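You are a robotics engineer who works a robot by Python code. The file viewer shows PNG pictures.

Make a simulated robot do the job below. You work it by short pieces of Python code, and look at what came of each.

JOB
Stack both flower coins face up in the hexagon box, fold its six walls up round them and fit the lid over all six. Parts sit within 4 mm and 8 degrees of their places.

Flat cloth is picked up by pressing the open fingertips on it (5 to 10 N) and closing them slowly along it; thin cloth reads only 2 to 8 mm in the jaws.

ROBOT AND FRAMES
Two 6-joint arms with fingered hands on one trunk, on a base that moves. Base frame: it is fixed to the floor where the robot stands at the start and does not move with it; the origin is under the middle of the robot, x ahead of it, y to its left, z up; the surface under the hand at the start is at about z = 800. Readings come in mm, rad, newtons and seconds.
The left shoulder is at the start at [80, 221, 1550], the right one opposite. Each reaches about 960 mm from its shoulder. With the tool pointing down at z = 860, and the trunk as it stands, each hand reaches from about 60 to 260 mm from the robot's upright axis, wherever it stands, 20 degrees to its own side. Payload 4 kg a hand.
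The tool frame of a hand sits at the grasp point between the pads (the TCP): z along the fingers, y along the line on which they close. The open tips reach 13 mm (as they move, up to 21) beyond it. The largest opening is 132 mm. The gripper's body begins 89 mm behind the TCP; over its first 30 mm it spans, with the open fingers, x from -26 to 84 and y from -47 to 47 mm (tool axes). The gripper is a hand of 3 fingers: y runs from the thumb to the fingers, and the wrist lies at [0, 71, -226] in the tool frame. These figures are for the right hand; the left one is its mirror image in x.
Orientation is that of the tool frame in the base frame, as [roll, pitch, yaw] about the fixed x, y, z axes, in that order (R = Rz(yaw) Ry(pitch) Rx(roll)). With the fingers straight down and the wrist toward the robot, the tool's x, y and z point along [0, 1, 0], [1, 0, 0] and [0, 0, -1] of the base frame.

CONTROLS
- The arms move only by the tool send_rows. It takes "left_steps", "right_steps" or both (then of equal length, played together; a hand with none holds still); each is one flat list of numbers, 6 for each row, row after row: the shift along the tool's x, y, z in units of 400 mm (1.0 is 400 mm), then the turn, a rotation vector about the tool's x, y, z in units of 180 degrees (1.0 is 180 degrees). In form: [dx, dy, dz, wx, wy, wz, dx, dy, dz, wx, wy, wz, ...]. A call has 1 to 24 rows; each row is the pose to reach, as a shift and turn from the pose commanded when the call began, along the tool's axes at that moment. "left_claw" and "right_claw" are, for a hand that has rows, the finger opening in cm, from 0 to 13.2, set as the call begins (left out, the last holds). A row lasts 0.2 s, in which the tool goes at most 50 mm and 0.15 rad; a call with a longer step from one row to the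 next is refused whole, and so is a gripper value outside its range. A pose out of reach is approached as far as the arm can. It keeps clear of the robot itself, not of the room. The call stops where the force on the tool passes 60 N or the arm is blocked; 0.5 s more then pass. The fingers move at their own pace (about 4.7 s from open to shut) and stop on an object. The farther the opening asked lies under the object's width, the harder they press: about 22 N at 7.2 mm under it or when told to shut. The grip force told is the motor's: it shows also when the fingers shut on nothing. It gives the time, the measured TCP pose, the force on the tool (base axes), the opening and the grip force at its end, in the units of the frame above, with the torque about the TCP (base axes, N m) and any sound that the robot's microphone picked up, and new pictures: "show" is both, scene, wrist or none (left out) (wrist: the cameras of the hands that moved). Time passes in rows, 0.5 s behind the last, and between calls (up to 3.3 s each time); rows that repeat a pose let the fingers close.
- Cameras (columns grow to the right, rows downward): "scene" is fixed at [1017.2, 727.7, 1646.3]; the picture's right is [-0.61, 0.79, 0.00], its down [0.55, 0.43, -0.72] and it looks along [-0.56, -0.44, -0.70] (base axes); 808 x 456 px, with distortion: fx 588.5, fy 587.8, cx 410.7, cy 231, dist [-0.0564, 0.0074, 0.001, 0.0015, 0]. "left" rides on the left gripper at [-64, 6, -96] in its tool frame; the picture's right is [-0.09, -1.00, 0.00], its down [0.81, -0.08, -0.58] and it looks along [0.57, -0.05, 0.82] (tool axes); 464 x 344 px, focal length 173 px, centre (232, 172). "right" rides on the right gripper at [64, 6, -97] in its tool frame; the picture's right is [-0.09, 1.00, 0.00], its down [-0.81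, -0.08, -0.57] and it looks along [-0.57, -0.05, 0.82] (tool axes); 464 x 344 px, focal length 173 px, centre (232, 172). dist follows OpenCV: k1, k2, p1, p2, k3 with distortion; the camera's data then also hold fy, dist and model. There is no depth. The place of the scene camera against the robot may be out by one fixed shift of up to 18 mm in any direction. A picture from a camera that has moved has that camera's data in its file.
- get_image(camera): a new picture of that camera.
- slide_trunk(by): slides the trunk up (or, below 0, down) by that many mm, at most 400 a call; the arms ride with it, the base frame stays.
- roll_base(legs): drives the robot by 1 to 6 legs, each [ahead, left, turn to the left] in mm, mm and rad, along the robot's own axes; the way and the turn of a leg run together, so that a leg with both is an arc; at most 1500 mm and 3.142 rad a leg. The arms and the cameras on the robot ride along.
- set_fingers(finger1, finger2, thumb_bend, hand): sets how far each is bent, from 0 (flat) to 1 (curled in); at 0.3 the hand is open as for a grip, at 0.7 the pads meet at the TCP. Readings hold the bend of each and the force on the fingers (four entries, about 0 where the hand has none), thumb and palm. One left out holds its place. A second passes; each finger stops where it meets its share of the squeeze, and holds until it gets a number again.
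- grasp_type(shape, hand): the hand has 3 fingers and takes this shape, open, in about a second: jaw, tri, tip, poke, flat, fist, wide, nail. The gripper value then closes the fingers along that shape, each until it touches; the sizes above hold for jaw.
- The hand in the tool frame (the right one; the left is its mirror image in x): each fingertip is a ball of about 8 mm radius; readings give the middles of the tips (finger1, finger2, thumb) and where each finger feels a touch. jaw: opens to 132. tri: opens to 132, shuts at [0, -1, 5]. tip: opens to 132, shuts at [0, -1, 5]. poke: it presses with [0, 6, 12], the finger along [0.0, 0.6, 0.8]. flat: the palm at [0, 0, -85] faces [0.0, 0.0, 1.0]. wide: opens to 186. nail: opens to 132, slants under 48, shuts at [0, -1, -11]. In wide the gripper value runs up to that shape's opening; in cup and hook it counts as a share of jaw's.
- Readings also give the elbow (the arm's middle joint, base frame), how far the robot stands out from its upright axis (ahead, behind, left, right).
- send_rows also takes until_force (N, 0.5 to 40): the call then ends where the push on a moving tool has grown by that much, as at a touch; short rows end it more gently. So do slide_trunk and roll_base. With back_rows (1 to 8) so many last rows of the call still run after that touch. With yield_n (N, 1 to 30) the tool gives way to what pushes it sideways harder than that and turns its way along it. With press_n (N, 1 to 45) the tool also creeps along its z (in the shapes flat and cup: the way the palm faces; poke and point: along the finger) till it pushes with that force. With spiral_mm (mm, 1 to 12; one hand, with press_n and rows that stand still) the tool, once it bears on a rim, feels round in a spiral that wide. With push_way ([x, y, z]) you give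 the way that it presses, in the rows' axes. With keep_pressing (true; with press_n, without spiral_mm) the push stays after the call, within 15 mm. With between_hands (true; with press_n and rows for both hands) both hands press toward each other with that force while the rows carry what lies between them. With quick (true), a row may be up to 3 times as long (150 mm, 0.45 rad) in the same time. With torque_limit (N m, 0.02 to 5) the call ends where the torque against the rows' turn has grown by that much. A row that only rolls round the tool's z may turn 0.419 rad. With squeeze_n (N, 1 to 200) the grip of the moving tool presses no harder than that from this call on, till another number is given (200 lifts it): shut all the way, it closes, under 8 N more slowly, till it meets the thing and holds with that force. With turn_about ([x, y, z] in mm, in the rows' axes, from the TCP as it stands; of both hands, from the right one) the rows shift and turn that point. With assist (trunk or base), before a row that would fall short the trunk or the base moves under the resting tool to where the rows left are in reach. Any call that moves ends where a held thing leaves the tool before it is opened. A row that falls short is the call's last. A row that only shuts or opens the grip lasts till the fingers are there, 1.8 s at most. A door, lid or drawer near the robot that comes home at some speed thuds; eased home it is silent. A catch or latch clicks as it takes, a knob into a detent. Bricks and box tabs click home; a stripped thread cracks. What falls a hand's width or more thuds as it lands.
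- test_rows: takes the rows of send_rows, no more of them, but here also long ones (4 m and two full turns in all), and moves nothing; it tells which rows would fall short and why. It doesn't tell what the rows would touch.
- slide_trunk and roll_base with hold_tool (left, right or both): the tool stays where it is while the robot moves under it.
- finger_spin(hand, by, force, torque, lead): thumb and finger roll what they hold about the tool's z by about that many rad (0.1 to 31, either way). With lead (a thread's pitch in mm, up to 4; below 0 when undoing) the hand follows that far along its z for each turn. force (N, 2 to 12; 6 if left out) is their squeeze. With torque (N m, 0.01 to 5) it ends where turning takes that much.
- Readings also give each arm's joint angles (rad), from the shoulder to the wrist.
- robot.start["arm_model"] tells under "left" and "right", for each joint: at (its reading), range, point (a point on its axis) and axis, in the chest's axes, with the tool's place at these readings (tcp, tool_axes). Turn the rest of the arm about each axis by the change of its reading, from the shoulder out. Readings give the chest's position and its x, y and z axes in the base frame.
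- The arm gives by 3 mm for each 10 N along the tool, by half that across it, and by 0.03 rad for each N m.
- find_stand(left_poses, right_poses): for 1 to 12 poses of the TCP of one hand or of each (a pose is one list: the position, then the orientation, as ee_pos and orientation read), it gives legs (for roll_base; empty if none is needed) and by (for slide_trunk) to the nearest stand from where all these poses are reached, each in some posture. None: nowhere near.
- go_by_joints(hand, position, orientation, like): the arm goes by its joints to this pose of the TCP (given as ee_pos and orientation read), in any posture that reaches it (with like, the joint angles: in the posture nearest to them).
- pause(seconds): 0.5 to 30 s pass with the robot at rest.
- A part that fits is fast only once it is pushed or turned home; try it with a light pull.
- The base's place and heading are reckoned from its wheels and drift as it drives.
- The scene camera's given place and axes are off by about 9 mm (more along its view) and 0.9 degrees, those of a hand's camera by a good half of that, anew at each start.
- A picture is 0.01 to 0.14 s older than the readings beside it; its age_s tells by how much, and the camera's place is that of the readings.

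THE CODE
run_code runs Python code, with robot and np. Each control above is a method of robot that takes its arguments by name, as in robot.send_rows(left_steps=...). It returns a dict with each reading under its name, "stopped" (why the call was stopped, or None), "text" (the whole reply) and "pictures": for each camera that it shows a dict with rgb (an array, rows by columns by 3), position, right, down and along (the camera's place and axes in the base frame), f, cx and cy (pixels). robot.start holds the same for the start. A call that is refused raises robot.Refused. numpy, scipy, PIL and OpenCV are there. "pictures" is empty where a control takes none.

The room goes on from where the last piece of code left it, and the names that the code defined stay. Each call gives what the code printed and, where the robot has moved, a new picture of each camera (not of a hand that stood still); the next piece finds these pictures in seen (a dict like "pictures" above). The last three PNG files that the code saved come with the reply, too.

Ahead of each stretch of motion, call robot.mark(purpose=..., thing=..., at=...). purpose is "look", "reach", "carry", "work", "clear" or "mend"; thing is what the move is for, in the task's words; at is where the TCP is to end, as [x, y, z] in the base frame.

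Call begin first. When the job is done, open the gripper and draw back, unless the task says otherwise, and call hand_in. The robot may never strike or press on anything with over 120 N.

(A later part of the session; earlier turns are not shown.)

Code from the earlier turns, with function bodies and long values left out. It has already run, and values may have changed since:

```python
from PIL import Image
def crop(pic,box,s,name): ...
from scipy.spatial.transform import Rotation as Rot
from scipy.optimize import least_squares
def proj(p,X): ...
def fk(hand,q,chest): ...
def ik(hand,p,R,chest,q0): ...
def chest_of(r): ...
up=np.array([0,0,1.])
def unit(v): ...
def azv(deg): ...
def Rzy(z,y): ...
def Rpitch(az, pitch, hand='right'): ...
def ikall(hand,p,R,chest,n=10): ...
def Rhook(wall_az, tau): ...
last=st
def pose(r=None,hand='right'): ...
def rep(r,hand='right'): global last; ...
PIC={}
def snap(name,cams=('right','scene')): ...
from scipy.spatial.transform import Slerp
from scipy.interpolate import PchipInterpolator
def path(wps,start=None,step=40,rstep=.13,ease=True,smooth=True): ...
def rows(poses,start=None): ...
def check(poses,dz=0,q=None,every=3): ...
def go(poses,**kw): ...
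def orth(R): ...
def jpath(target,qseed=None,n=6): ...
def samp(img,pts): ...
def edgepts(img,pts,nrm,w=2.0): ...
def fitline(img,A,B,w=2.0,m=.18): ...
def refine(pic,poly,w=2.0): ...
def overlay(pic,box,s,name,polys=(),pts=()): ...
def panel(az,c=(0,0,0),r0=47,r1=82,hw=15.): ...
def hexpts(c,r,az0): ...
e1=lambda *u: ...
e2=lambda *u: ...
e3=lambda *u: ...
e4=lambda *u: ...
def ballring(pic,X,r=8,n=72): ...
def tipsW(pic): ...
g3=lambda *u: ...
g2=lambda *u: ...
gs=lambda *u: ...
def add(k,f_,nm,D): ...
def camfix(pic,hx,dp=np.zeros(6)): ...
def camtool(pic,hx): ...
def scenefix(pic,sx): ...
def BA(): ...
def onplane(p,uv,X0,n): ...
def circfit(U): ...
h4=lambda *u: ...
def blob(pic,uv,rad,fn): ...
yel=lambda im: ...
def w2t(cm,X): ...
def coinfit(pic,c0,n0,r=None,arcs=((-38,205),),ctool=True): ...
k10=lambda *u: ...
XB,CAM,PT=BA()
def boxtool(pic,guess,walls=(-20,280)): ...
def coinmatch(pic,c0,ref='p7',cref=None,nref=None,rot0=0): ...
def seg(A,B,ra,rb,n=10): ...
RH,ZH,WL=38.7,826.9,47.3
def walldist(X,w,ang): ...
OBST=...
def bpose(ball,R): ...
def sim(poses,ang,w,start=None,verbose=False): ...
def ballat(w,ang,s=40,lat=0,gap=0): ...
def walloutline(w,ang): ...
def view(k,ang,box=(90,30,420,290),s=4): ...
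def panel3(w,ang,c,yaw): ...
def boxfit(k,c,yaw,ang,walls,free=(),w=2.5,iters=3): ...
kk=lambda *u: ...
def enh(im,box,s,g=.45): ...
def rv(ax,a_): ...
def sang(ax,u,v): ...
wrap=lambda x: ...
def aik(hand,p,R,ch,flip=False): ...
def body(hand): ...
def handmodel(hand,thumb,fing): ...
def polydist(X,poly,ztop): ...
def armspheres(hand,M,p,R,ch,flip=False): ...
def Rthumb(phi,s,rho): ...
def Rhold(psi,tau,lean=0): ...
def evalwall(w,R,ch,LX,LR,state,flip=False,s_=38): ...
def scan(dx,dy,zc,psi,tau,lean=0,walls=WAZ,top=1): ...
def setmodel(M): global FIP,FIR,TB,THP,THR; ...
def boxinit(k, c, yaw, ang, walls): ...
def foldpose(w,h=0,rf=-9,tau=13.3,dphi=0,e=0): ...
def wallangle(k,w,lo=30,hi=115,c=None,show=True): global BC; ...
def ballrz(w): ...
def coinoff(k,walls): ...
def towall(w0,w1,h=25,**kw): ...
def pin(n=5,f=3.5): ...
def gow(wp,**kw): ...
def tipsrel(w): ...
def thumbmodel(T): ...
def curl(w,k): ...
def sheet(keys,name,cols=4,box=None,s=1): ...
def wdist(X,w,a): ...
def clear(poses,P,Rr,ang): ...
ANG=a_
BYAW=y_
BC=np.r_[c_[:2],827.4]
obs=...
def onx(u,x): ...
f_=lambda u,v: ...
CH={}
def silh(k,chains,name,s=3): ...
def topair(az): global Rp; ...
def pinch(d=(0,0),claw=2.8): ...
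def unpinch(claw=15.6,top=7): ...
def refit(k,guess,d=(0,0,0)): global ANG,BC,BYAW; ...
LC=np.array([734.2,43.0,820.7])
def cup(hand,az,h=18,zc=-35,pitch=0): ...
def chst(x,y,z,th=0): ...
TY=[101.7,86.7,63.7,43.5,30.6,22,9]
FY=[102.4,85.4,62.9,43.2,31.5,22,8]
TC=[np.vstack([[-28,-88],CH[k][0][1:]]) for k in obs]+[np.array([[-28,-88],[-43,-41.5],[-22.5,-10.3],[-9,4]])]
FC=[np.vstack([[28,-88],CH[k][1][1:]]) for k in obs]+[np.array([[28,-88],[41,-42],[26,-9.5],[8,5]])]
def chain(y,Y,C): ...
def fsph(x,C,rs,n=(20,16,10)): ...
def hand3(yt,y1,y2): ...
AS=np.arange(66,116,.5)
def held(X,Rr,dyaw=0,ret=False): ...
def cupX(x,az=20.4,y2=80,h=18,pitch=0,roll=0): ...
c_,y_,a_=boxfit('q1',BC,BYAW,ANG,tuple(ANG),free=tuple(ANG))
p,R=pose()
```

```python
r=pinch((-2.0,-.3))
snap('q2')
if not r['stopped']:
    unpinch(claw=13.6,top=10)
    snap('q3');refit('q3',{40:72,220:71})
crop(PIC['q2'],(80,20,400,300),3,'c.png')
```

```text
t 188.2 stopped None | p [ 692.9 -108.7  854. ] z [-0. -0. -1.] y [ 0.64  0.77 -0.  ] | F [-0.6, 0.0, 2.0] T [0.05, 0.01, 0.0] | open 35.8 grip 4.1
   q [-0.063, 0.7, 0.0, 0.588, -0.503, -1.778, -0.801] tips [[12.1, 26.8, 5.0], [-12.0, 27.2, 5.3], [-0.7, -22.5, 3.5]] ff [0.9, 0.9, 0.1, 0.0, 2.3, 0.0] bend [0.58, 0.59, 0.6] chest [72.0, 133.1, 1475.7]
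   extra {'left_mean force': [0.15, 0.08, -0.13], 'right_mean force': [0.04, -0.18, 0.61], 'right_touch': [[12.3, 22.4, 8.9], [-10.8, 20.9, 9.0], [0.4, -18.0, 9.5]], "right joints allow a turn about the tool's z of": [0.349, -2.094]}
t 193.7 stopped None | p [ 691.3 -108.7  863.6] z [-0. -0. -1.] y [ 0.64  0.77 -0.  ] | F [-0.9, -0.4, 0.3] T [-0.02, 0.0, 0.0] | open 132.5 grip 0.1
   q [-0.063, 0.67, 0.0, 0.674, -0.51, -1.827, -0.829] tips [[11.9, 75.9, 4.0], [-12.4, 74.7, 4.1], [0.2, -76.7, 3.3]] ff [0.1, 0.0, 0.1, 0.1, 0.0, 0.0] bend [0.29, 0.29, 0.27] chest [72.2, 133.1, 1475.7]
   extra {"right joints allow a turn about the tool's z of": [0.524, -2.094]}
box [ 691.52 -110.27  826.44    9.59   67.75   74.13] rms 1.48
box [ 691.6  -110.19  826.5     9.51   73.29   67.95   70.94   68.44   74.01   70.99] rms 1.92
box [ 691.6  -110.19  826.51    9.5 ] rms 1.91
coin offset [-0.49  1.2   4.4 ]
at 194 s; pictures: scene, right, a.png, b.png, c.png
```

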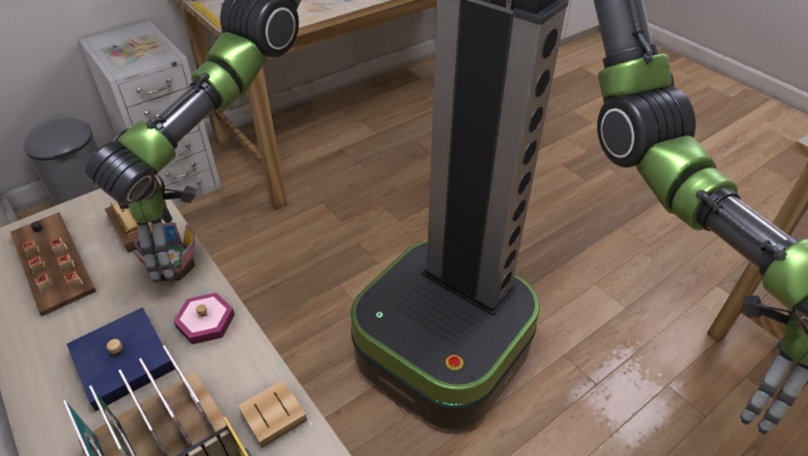

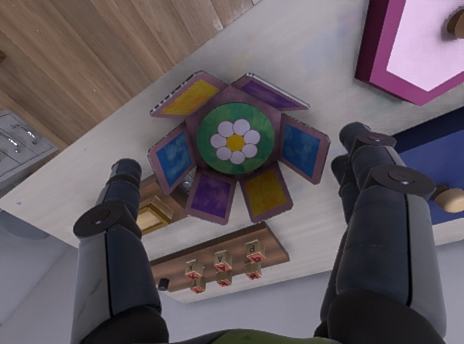

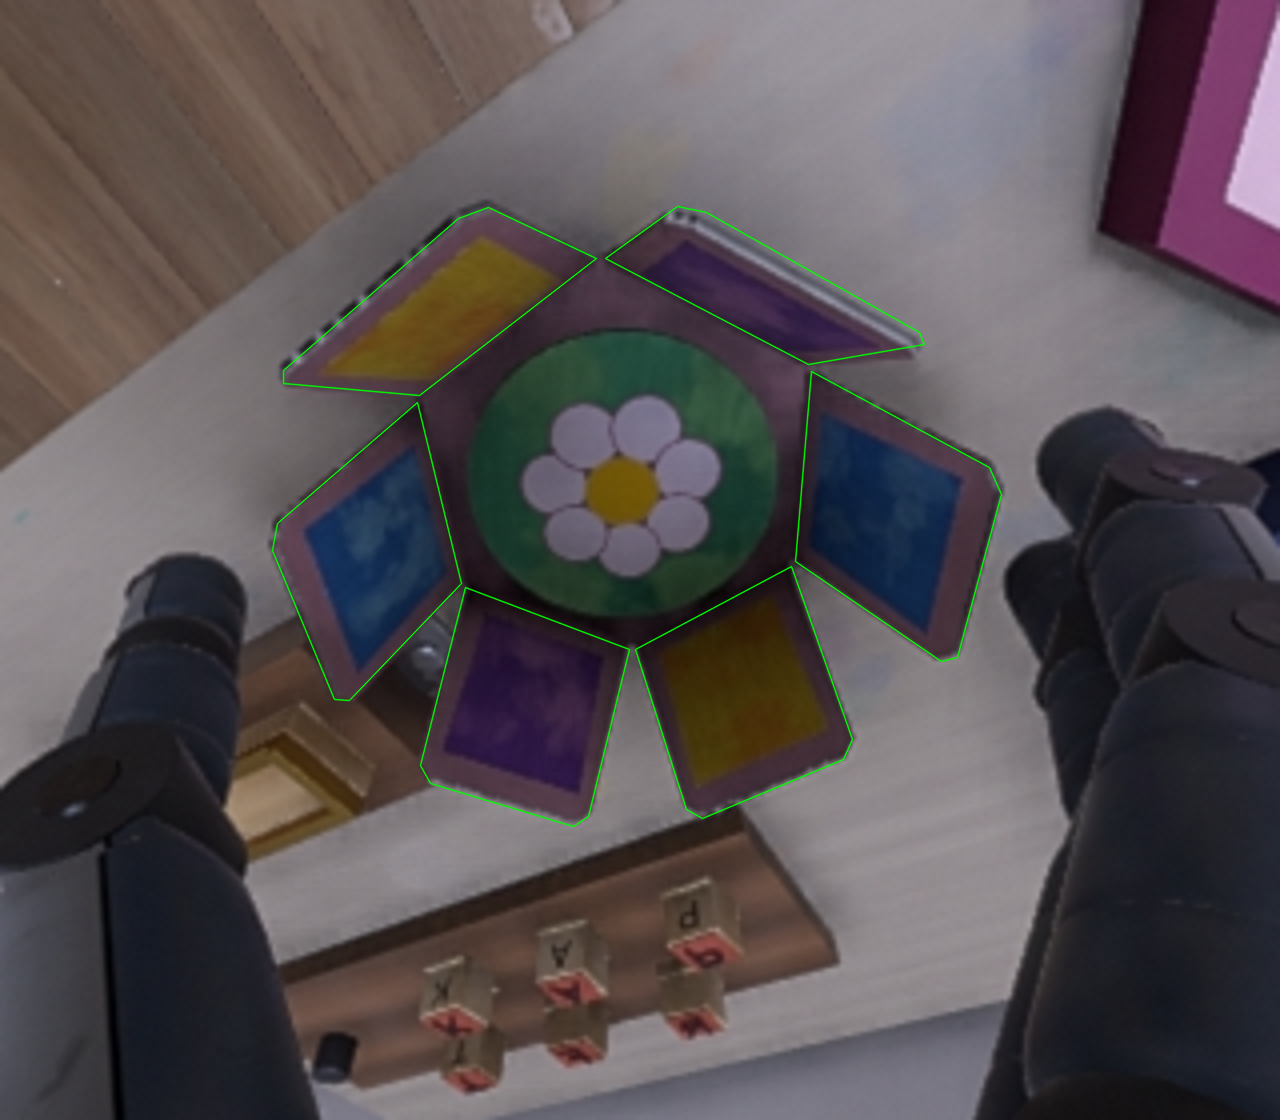

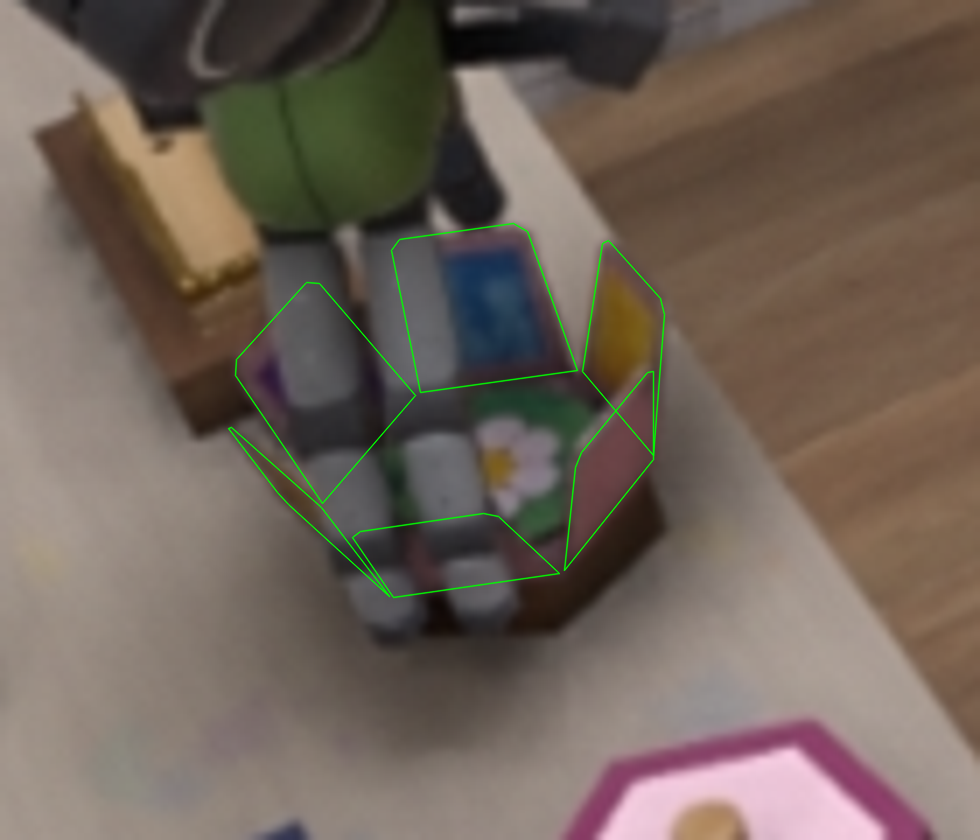

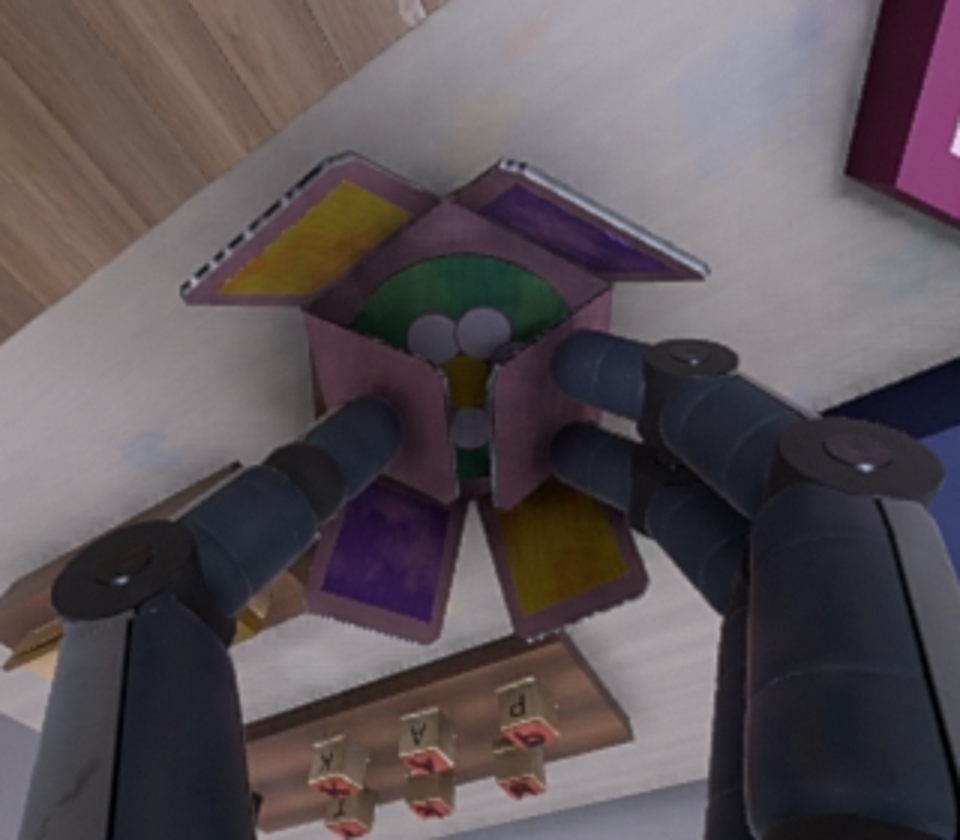

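```python
LYAW=-35.1
def ring(c,r,n=24,a0=0): return np.array([c+r*azv(a0+360*i/n) for i in range(n)])
def lidpolys(cm,c=None,yaw=None,Rl=np.eye(3),kn=(8.5,10,22,4.5)):
    c=LC if c is None else c;yaw=LYAW if yaw is None else yaw;z=np.zeros(3)
    L=[ring(z,51.2,6,yaw),ring(z-up*19.4,51.2,6,yaw),ring(z+up*kn[1],kn[0]),ring(z+up*kn[2],kn[0]),ring(z,kn[3])]
    return [proj(cm,l@Rl.T+c) for l in L]
ims=[]
for k in ('n1','n7','n2','k3','p29','w3','n7_s','q3'):
    cm=CAM['s'] if k.endswith('_s') else camfix(PIC[k],XB[:6]);u=proj(cm,LC)[0].round().astype(int)
    overlay(PIC[k],(u[0]-45,u[1]-40,u[0]+45,u[1]+40),5,'t.png',lidpolys(cm));ims.append(np.array(Image.open('t.png')))
Image.fromarray(np.vstack([np.hstack(ims[:4]),np.hstack(ims[4:])])).save('a.png')
import os;os.remove('t.png')
ims=[]
for k in ('n1','n7','n2','k3','p29','w3'):
    cm=camfix(PIC[k],XB[:6]);u=proj(cm,LC+up*12)[0].round().astype(int)
    ims.append(np.array(Image.fromarray(PIC[k]['rgb']).crop((u[0]-18,u[1]-18,u[0]+18,u[1]+18)).resize((432,432),Image.BICUBIC)))
Image.fromarray(np.vstack([np.hstack(ims[:3]),np.hstack(ims[3:])])).save('b.png')
```

```text
at 194 s; pictures: a.png, b.png
```

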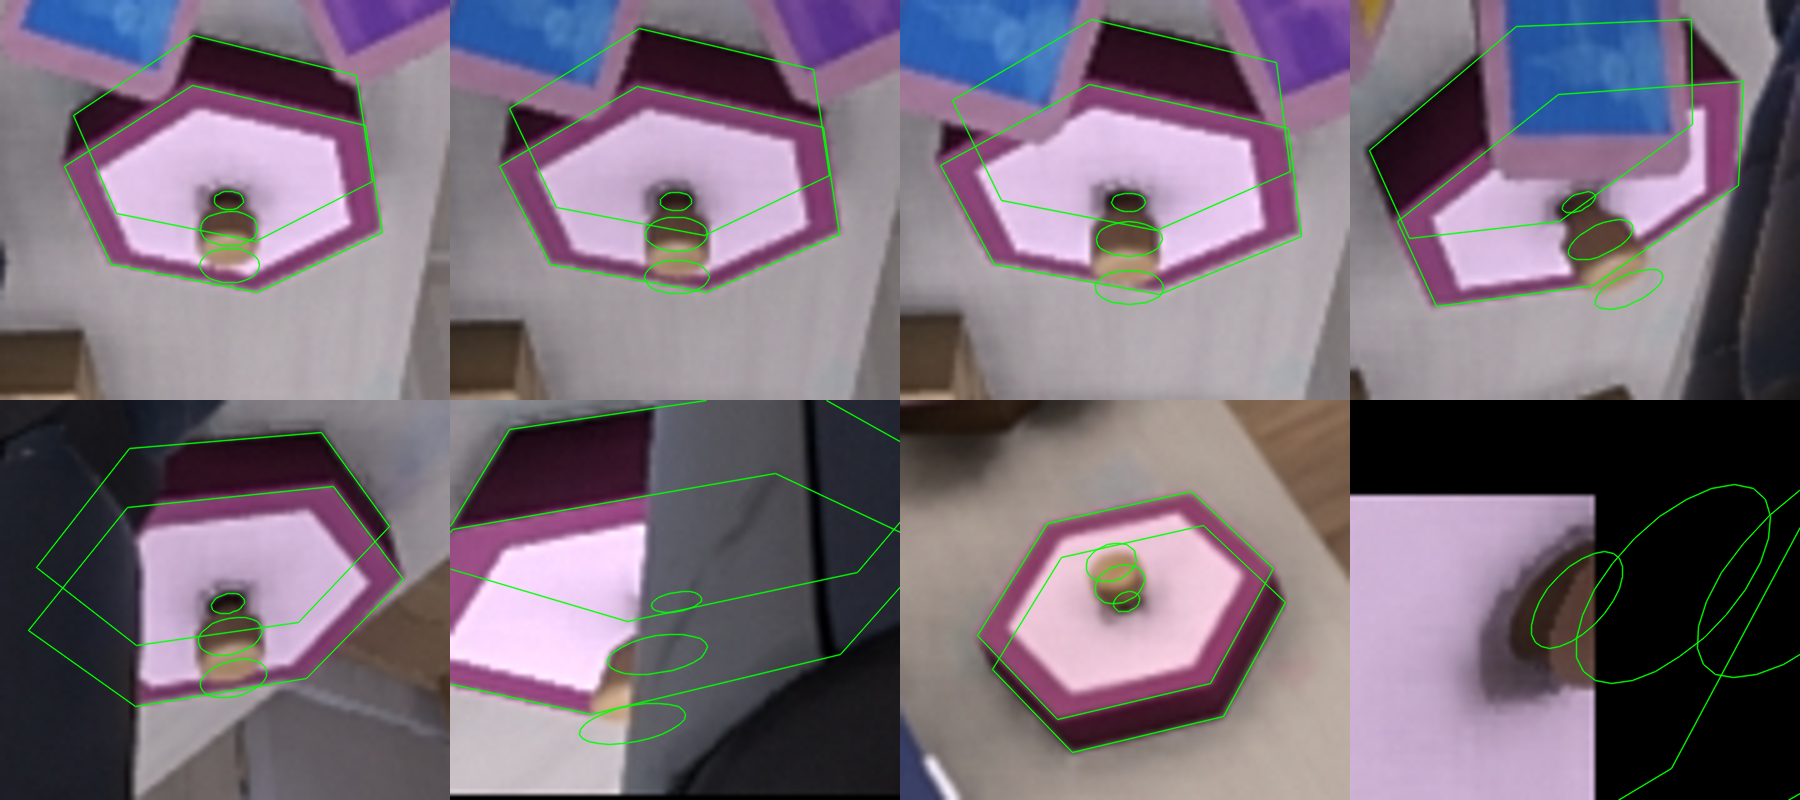

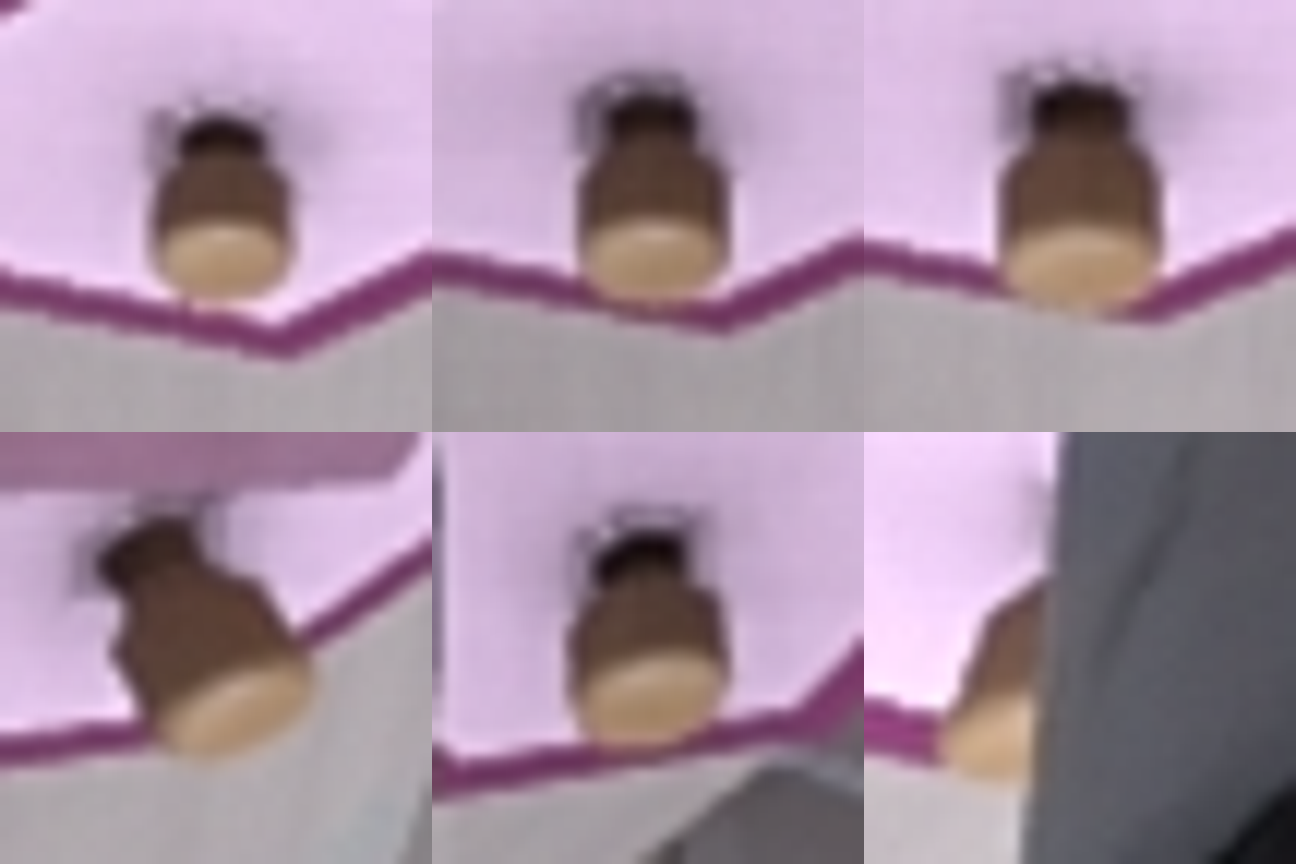

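```python
KN=(8.6,8,17,5.5)
CAZ=10+BYAW
for y in (75,60,50,42,36): print(y,held(*cupX([y+1.5,y-1.5,0,-35,2],CAZ,y2=75)))
def jway(hand,q0,q1,n=10,start=None):
    ch=chest_of(last);W=[]
    for t in np.linspace(0,1,n+1)[1:]:
        p,R,_=fk(hand,q0+(q1-q0)*t,ch);W.append((p,orth(R)))
    return W
def resample(start,wps,n,w=None):
    W=[start]+list(wps);s=[0]
    for (p0,R0_),(p1,R1) in zip(W,W[1:]): s.append(s[-1]+max(np.linalg.norm(p1-p0)/50,Rot.from_matrix(R1@R0_.T).magnitude()/.15,1e-3))
    s=np.array(s);ip=PchipInterpolator(s,np.array([x[0] for x in W]));sl=Slerp(s,Rot.from_matrix([x[1] for x in W]))
    if w is None: w=np.ones(n);w[0]=w[-1]=.5
    ts=np.minimum(np.cumsum(w)/np.sum(w)*s[-1],s[-1]);print('load',round(s[-1]*max(w)/np.sum(w),2))
    return [(ip(t),sl(t).as_matrix()) for t in ts]
DZ=1475.7-1320;ch=chest_of(last)
pc,Rc=cup('right',CAZ+2);pre=pc-Rc[:,2]*85+up*8
p,R=pose();w1=(BC+up*78,Rhook(275,0));q1=aik('right',*w1,ch)[0];q2=aik('right',pre+up*DZ,Rc,ch)[0];print(q1,q2)
WR=[(BC+up*58,Rhook(250,0)),w1]+jway('right',q1,q2)
pl_,Rl_=pose(hand='left');ql0=np.array(last['left_joint angles']);RL=Rhook(0,0);tl=LC+up*(65+DZ)
ql1=aik('left',tl,RL,ch)[0];print(ql0,ql1)
WLf=jway('left',ql0,ql1)
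for a_,b_ in zip(WR[2:],WLf): print(a_[0].round(),a_[1][:,2].round(2),'|',b_[0].round(),b_[1][:,2].round(2),b_[1][:,1].round(2))
PR=resample(pose(),WR,24);PL=resample(pose(hand='left'),WLf,24)
clear(resample(pose(),WR,100),*hand3(76,76,76),ANG)
```

```text
75 [66.   66.   69.68 79.33 82.58 77.46]
60 [66.   66.   77.18 83.61 85.89 83.38]
50 [71.29 66.   82.62 87.06 88.16 86.59]
42 [83.96 75.26 87.06 89.89 90.58 89.94]
36 [92.61 92.23 93.28 94.57 93.7  93.54]
[-0.1   0.45  0.    1.16 -0.7  -1.61 -1.59] [ 0.53 -0.01  0.    1.42  1.56 -1.61 -0.16]
[ 1.04  0.57  0.    1.08 -0.64 -1.97 -1.2 ] [-0.54  0.67  0.    1.19 -0.35 -1.26 -2.6 ]
[681. -93. 880.] [ 0.06  0.22 -0.97] | [462. 811. 950.] [ 0.05 -0.04 -1.  ] [ 0.95 -0.31  0.06]
[673. -76. 867.] [ 0.15  0.41 -0.9 ] | [544. 757. 957.] [ 0.07 -0.1  -0.99] [ 0.8  -0.58  0.11]
[669. -61. 865.] [ 0.27  0.55 -0.79] | [616. 690. 966.] [ 0.06 -0.14 -0.99] [ 0.58 -0.8   0.15]
[667. -51. 872.] [ 0.39  0.64 -0.66] | [674. 612. 974.] [ 0.03 -0.17 -0.98] [ 0.3  -0.94  0.17]
[667. -48. 887.] [ 0.51  0.68 -0.52] | [720. 526. 984.] [-0.01 -0.18 -0.98] [-0.02 -0.98  0.18]
[667. -52. 907.] [ 0.63  0.67 -0.39] | [751. 434. 994.] [-0.05 -0.17 -0.98] [-0.33 -0.93  0.17]
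[666. -62. 930.] [ 0.74  0.62 -0.27] | [ 768.  338. 1004.] [-0.08 -0.13 -0.99] [-0.6  -0.78  0.15]
[663. -80. 956.] [ 0.82  0.55 -0.17] | [ 771.  240. 1016.] [-0.08 -0.08 -0.99] [-0.82 -0.57  0.11]
[ 656. -102.  982.] [ 0.89  0.46 -0.08] | [ 760.  141. 1028.] [-0.05 -0.04 -1.  ] [-0.95 -0.29  0.06]
[ 645. -129. 1009.] [0.93 0.37 0.  ] | [ 734.   43. 1041.] [ 0. -0. -1.] [-1. -0. -0.]
load 1.1
load 0.92
load 0.25
{-20: (np.float64(35.1), 0), 40: (np.float64(9.2), 3), 100: (np.float64(18.1), 9), 160: (np.float64(-3.7), 39), 220: (np.float64(-6.4), 30), 280: (np.float64(4.6), 25)}
at 194 s; pictures: none, as the robot has not moved
```

```python
w1=(BC+up*72,Rhook(262,0));sl=Slerp([0,1],Rot.from_matrix([w1[1],Rc]))
WR=[w1,(BC+[-8,8,108],sl(.3).as_matrix()),(BC+[-25,5,145],sl(.62).as_matrix()),(pre+up*DZ,Rc)]
wv=np.ones(24);wv[[0,-1]]=.45;wv[[1,-2]]=.85
PR=resample(pose(),WR,24,wv)
WL2=[(p+up*35*np.sin(np.pi*(i+1)/10),R) for i,(p,R) in enumerate(WLf)]
PL=resample(pose(hand='left'),WL2,24,wv)
clear(resample(pose(),WR,100),*hand3(76,76,76),ANG)
for i in range(0,24,2):
    a_=aik('right',*PR[i],ch);b_=aik('left',*PL[i],ch);print(i,a_[0],round(a_[1],2),b_[0],round(b_[1],2))
def allsph(hand,p,R,ch,op=(76,76,76)):
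    P,Rr=hand3(*op);B,Br=body(hand);return armspheres(hand,(np.vstack([P[::3],B]),np.r_[Rr[::3],Br]),p,R,ch)[:2]
def gap(pr,pl,ch,opr=(76,76,76),opl=(76,76,76)):
    A,ra=allsph('right',*pr,ch,opr);B,rb=allsph('left',*pl,ch,opl);return round((np.linalg.norm(A[:,None]-B,axis=2)-ra[:,None]-rb).min(),1)
print([gap(a_,b_,ch) for a_,b_ in zip(PR,PL)][12:])
print(robot.test_rows(right_steps=rows(PR),left_steps=rows(PL,pose(hand='left')))['text'])
```

```text
load 0.98
load 0.93
load 0.22
{-20: (np.float64(35.0), 0), 40: (np.float64(9.2), 3), 100: (np.float64(19.2), 10), 160: (np.float64(28.5), 47), 220: (np.float64(12.4), 0), 280: (np.float64(24.5), 12)}
0 [-0.07  0.66  0.    0.69 -0.54 -1.81 -0.89] 0.17 [ 1.01  0.58  0.    1.07 -0.64 -1.95 -1.22] 0.05
2 [-0.08  0.57  0.    0.92 -0.64 -1.77 -1.18] 0.23 [ 0.88  0.58  0.    1.12 -0.62 -1.92 -1.36] 0.09
4 [-0.07  0.52  0.    1.06 -0.62 -1.74 -1.37] 0.26 [ 0.74  0.59  0.    1.16 -0.6  -1.88 -1.49] 0.13
6 [ 0.02  0.54  0.    1.07 -0.4  -1.85 -1.29] 0.15 [ 0.6   0.6   0.    1.18 -0.57 -1.83 -1.63] 0.17
8 [ 0.11  0.54  0.    1.09 -0.16 -1.94 -1.18] 0.06 [ 0.47  0.61  0.    1.2  -0.55 -1.78 -1.75] 0.22
10 [ 0.2   0.52  0.    1.11  0.09 -2.   -1.05] 0.0 [ 0.33  0.63  0.    1.21 -0.52 -1.73 -1.88] 0.28
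12 [ 0.29  0.48  0.    1.14  0.35 -2.04 -0.9 ] -0.03 [ 0.19  0.64  0.    1.22 -0.49 -1.67 -2.  ] 0.34
14 [ 0.37  0.41  0.    1.19  0.61 -2.04 -0.73] -0.03 [ 0.05  0.64  0.    1.22 -0.46 -1.6  -2.11] 0.41
16 [ 0.44  0.32  0.    1.23  0.86 -2.   -0.56] 0.01 [-0.09  0.65  0.    1.22 -0.44 -1.52 -2.23] 0.48
18 [ 0.49  0.22  0.    1.29  1.1  -1.92 -0.41] 0.09 [-0.23  0.66  0.    1.21 -0.41 -1.44 -2.35] 0.56
20 [ 0.53  0.12  0.    1.35  1.32 -1.8  -0.28] 0.21 [-0.37  0.66  0.    1.21 -0.38 -1.36 -2.46] 0.54
22 [ 0.54  0.01  0.    1.41  1.52 -1.65 -0.18] 0.36 [-0.5   0.67  0.    1.2  -0.36 -1.28 -2.57] 0.43
[np.float64(432.6), np.float64(422.6), np.float64(411.0), np.float64(395.7), np.float64(359.5), np.float64(313.8), np.float64(269.6), np.float64(225.7), np.float64(182.7), np.float64(140.8), np.float64(105.6), np.float64(87.3)]
right hand would fall short: row 12, 13, 14, 15, 16, 17, 18 (row 12: joint 5 at its end (1 is at the shoulder); short by 7.0 mm and 0.105 rad; another posture of the arm reaches the last pose; with assist the robot looks for a place from which the rows are in reach)
left fingertips at the last pose, as now bent (base frame): [[658.0, 53.0, 1038.0], [658.0, 29.0, 1038.0], [807.0, 41.0, 1039.0]]
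right fingertips at the last pose, as now bent (base frame): [[677.0, -199.0, 1022.0], [677.0, -198.0, 998.0], [620.0, -57.0, 1010.0]]
at 194 s; pictures: scene
```

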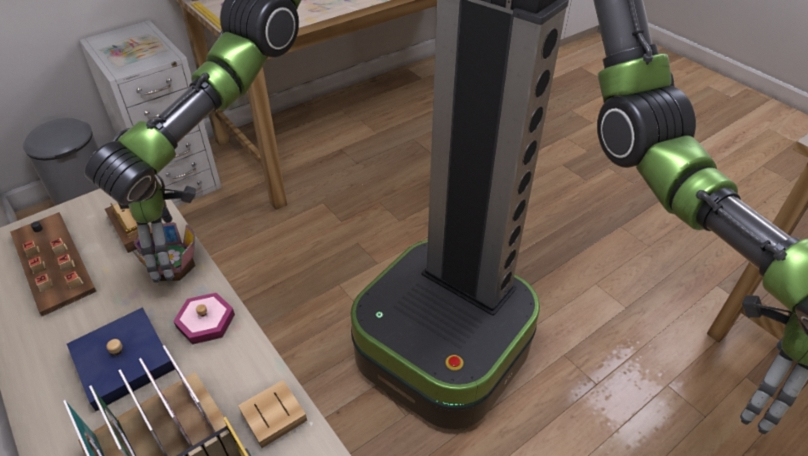

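```python
def ease5(p,R,lim=-1.84):
    for i in range(3):
        q=aik('right',p,R,ch)[0].copy();q[5]=max(q[5],lim);R=orth(fk('right',q,ch)[1])
    return p,R
base_=resample(pose(),[w1,(BC+[-8,8,102],sl(.3).as_matrix()),(BC+[-22,8,132],sl(.62).as_matrix()),(pre+up*DZ,Rc)],12,np.ones(12))
WR=[ease5(*x) for x in base_]
wv=np.ones(24);wv[[0,-1]]=.5
PR=resample(pose(),WR,24,wv);PL=resample(pose(hand='left'),WL2,24,wv)
clear(resample(pose(),WR,100),*hand3(76,76,76),ANG)
print([round(aik('right',*x,ch)[1],2) for x in PR])
print(robot.test_rows(right_steps=rows(PR),left_steps=rows(PL,pose(hand='left')))['text'])
```

```text
load 1.85
load 0.98
load 0.92
load 0.23
{-20: (np.float64(35.0), 0), 40: (np.float64(9.3), 3), 100: (np.float64(19.5), 9), 160: (np.float64(8.1), 51), 220: (np.float64(5.7), 43), 280: (np.float64(24.8), 12)}
[np.float64(0.17), np.float64(0.21), np.float64(0.24), np.float64(0.28), np.float64(0.25), np.float64(0.2), np.float64(0.17), np.float64(0.16), np.float64(0.15), np.float64(0.16), np.float64(0.16), np.float64(0.16), np.float64(0.16), np.float64(0.16), np.float64(0.16), np.float64(0.17), np.float64(0.16), np.float64(0.17), np.float64(0.17), np.float64(0.17), np.float64(0.22), np.float64(0.27), np.float64(0.35), np.float64(0.4)]
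every row is in reach
left fingertips at the last pose, as now bent (base frame): [[658.0, 53.0, 1038.0], [658.0, 29.0, 1038.0], [807.0, 41.0, 1039.0]]
right fingertips at the last pose, as now bent (base frame): [[677.0, -199.0, 1022.0], [677.0, -198.0, 998.0], [620.0, -57.0, 1010.0]]
at 194 s; pictures: scene
```

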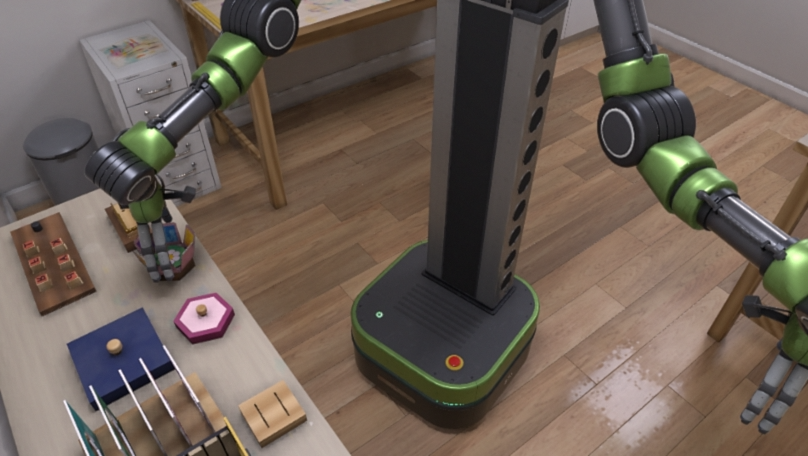

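```python
w1=(BC+up*82,Rhook(260,0));sl=Slerp([0,1],Rot.from_matrix([w1[1],Rc]))
base_=resample(pose(),[w1,(BC+[-8,8,124],sl(.3).as_matrix()),(BC+[-22,8,152],sl(.62).as_matrix()),(pre+up*DZ,Rc)],12,np.ones(12))
WR=[ease5(*x,lim=-1.88) for x in base_]
PR=resample(pose(),WR,24,wv)
clear(resample(pose(),WR,100),*hand3(76,76,76),ANG)
t_=robot.test_rows(right_steps=rows(PR),left_steps=rows(PL,pose(hand='left')))['text'];print(t_)
assert t_.startswith('every row')
robot.mark(purpose='reach',thing='the lid (left hand) and the walls of the hexagon box (right hand)',at=[float(v) for v in LC+up*17])
r=robot.send_rows(right_steps=rows(PR),left_steps=rows(PL,pose(hand='left')),left_claw=4.4)
rep(r);rep(r,'left')
def snapl(name):
    r=robot.get_image(camera='left');d=dict(r['pictures']['left']);d['tcp']=pose(hand='left');d['tips']=last['left_fingertips'];PIC[name+'_l']=d
snap('r1');snapl('r1')
```

```text
load 1.82
load 0.96
load 0.22
{-20: (np.float64(35.1), 0), 40: (np.float64(9.6), 3), 100: (np.float64(23.1), 7), 160: (np.float64(28.3), 48), 220: (np.float64(12.6), 0), 280: (np.float64(29.7), 8)}
every row is in reach
left fingertips at the last pose, as now bent (base frame): [[658.0, 53.0, 1038.0], [658.0, 29.0, 1038.0], [807.0, 41.0, 1039.0]]
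right fingertips at the last pose, as now bent (base frame): [[677.0, -199.0, 1022.0], [677.0, -198.0, 998.0], [620.0, -57.0, 1010.0]]
t 199.6 stopped None | p [ 645.8 -131.3 1009.5] z [0.93 0.37 0.  ] y [ 0.37 -0.93 -0.01] | F [0.1, 0.0, 0.2] T [0.03, -0.03, 0.03] | open 132.5 grip 0.1
   q [0.538, -0.017, 0.0, 1.438, 1.569, -1.614, -0.15] tips [[11.9, 75.9, 4.0], [-12.4, 74.7, 4.1], [0.2, -76.7, 3.3]] ff [0.1, 0.0, 0.0, 0.0, 0.0, 0.0] bend [0.29, 0.29, 0.27] chest [69.6, 129.3, 1475.4]
   extra {"left joints allow a turn about the tool's z of": [0.349, -1.571], "right joints allow a turn about the tool's z of": [2.094, -2.618]}
t 199.6 stopped None | p [ 729.9   41.3 1042.5] z [ 0. -0. -1.] y [-1.  0. -0.] | F [0.6, 0.1, 0.7] T [-0.03, -0.01, 0.01] | open 43.5 grip 0.0
   q [-0.545, 0.648, 0.0, 1.239, -0.356, -1.279, -2.601] tips [[-12.0, 29.9, 5.2], [12.2, 29.5, 4.3], [0.0, -29.9, 4.5]] ff [0.0, 0.1, 0.0, 0.1, 0.0, 0.0] bend [0.57, 0.57, 0.57] chest [69.6, 129.3, 1475.4]
   extra {"left joints allow a turn about the tool's z of": [0.349, -1.571], "right joints allow a turn about the tool's z of": [2.094, -2.618]}
at 200 s; pictures: scene, right, left
```

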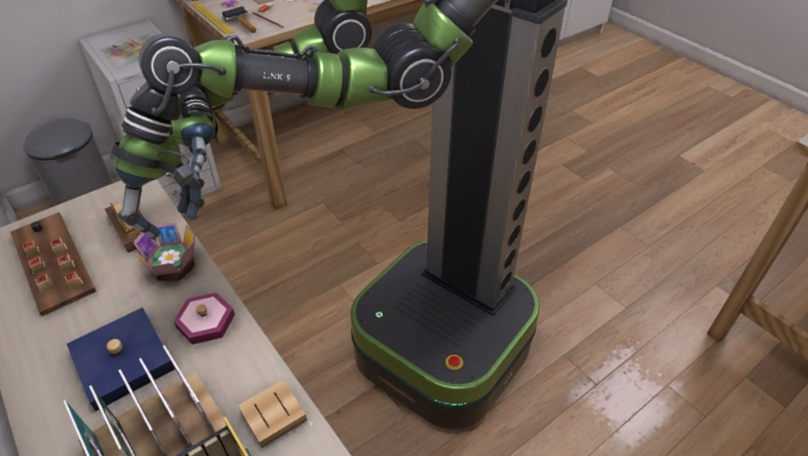

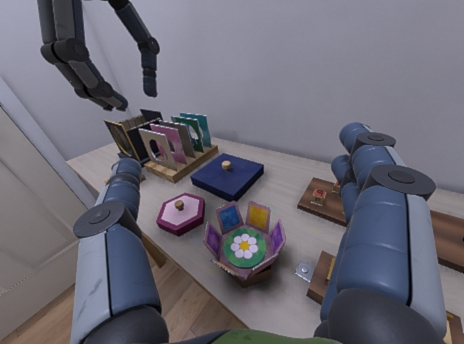

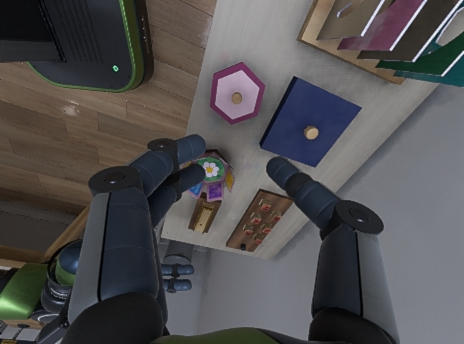

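```python
print(OBST)
r=robot.slide_trunk(by=-155)
rep(r);rep(r,'left');snap('r2');snapl('r2')
view('r2',ANG,box=(110,60,350,260))
overlay(PIC['r2_l'],(130,40,330,240),5,'c.png',lidpolys(PIC['r2_l'],kn=KN))
```

```text
{'block': ([(667.5, -200.6), (723.8, -215.8), (690, -342), (634, -327)], 825), 'blocktop': ([(673, -215), (708, -225), (679, -337), (644, -327)], 842), 'blue': ([(794, -49), (921, -84), (958, 47), (830, 82)], 827), 'lid': (array([[776.09,  13.56,   0.  ],
       [780.64,  64.56,   0.  ],
       [738.75,  94.  ,   0.  ],
       [692.31,  72.44,   0.  ],
       [687.76,  21.44,   0.  ],
       [729.65,  -8.  ,   0.  ]]), 821), 'knob': (array([[744.2 ,  43.  ,   0.  ],
       [739.2 ,  51.66,   0.  ],
       [729.2 ,  51.66,   0.  ],
       [724.2 ,  43.  ,   0.  ],
       [729.2 ,  34.34,   0.  ],
       [739.2 ,  34.34,   0.  ]]), 846), 'board': ([array([ 817.94, -176.62,  801.  ]), array([ 923.99, -205.83,  801.  ]), array([ 857.6 , -446.86,  801.  ]), array([ 751.55, -417.65,  801.  ])], 845), 'blueknob': (array([[889.  ,  -1.  ,   0.  ],
       [882.5 ,  10.26,   0.  ],
       [869.5 ,  10.26,   0.  ],
       [863.  ,  -1.  ,   0.  ],
       [869.5 , -12.26,   0.  ],
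       [882.5 , -12.26,   0.  ]]), 856), 'cards': ([(830, 125), (1000, 80), (1040, 230), (870, 275)], 960), 'plate': ([(713, -190), (690, -184), (684, -205), (707, -211)], 805)}
t 202.1 stopped None | p [ 645.9 -130.5  856. ] z [0.93 0.37 0.  ] y [ 0.37 -0.93 -0.01] | F [0.1, 0.4, -0.6] T [-0.01, -0.04, -0.01] | open 132.5 grip 0.0
   q [0.536, -0.017, 0.0, 1.438, 1.569, -1.613, -0.15] tips [[11.9, 75.9, 4.0], [-12.4, 74.7, 4.1], [0.2, -76.7, 3.3]] ff [0.1, 0.0, 0.0, 0.0, 0.1, 0.1] bend [0.29, 0.29, 0.27] chest [71.8, 129.2, 1321.6]
t 202.1 stopped None | p [729.4  40.7 889.5] z [ 0. -0. -1.] y [-1.  0. -0.] | F [0.5, 0.6, -0.2] T [0.02, 0.02, -0.01] | open 43.5 grip 0.1
   q [-0.545, 0.648, 0.0, 1.241, -0.356, -1.281, -2.602] tips [[-12.0, 29.9, 5.2], [12.2, 29.5, 4.3], [0.0, -29.9, 4.5]] ff [0.0, 0.0, 0.0, 0.0, 0.0, 0.1] bend [0.57, 0.57, 0.57] chest [71.8, 129.2, 1321.6]
at 202 s; pictures: scene, right, left, a.png, b.png, c.png
```

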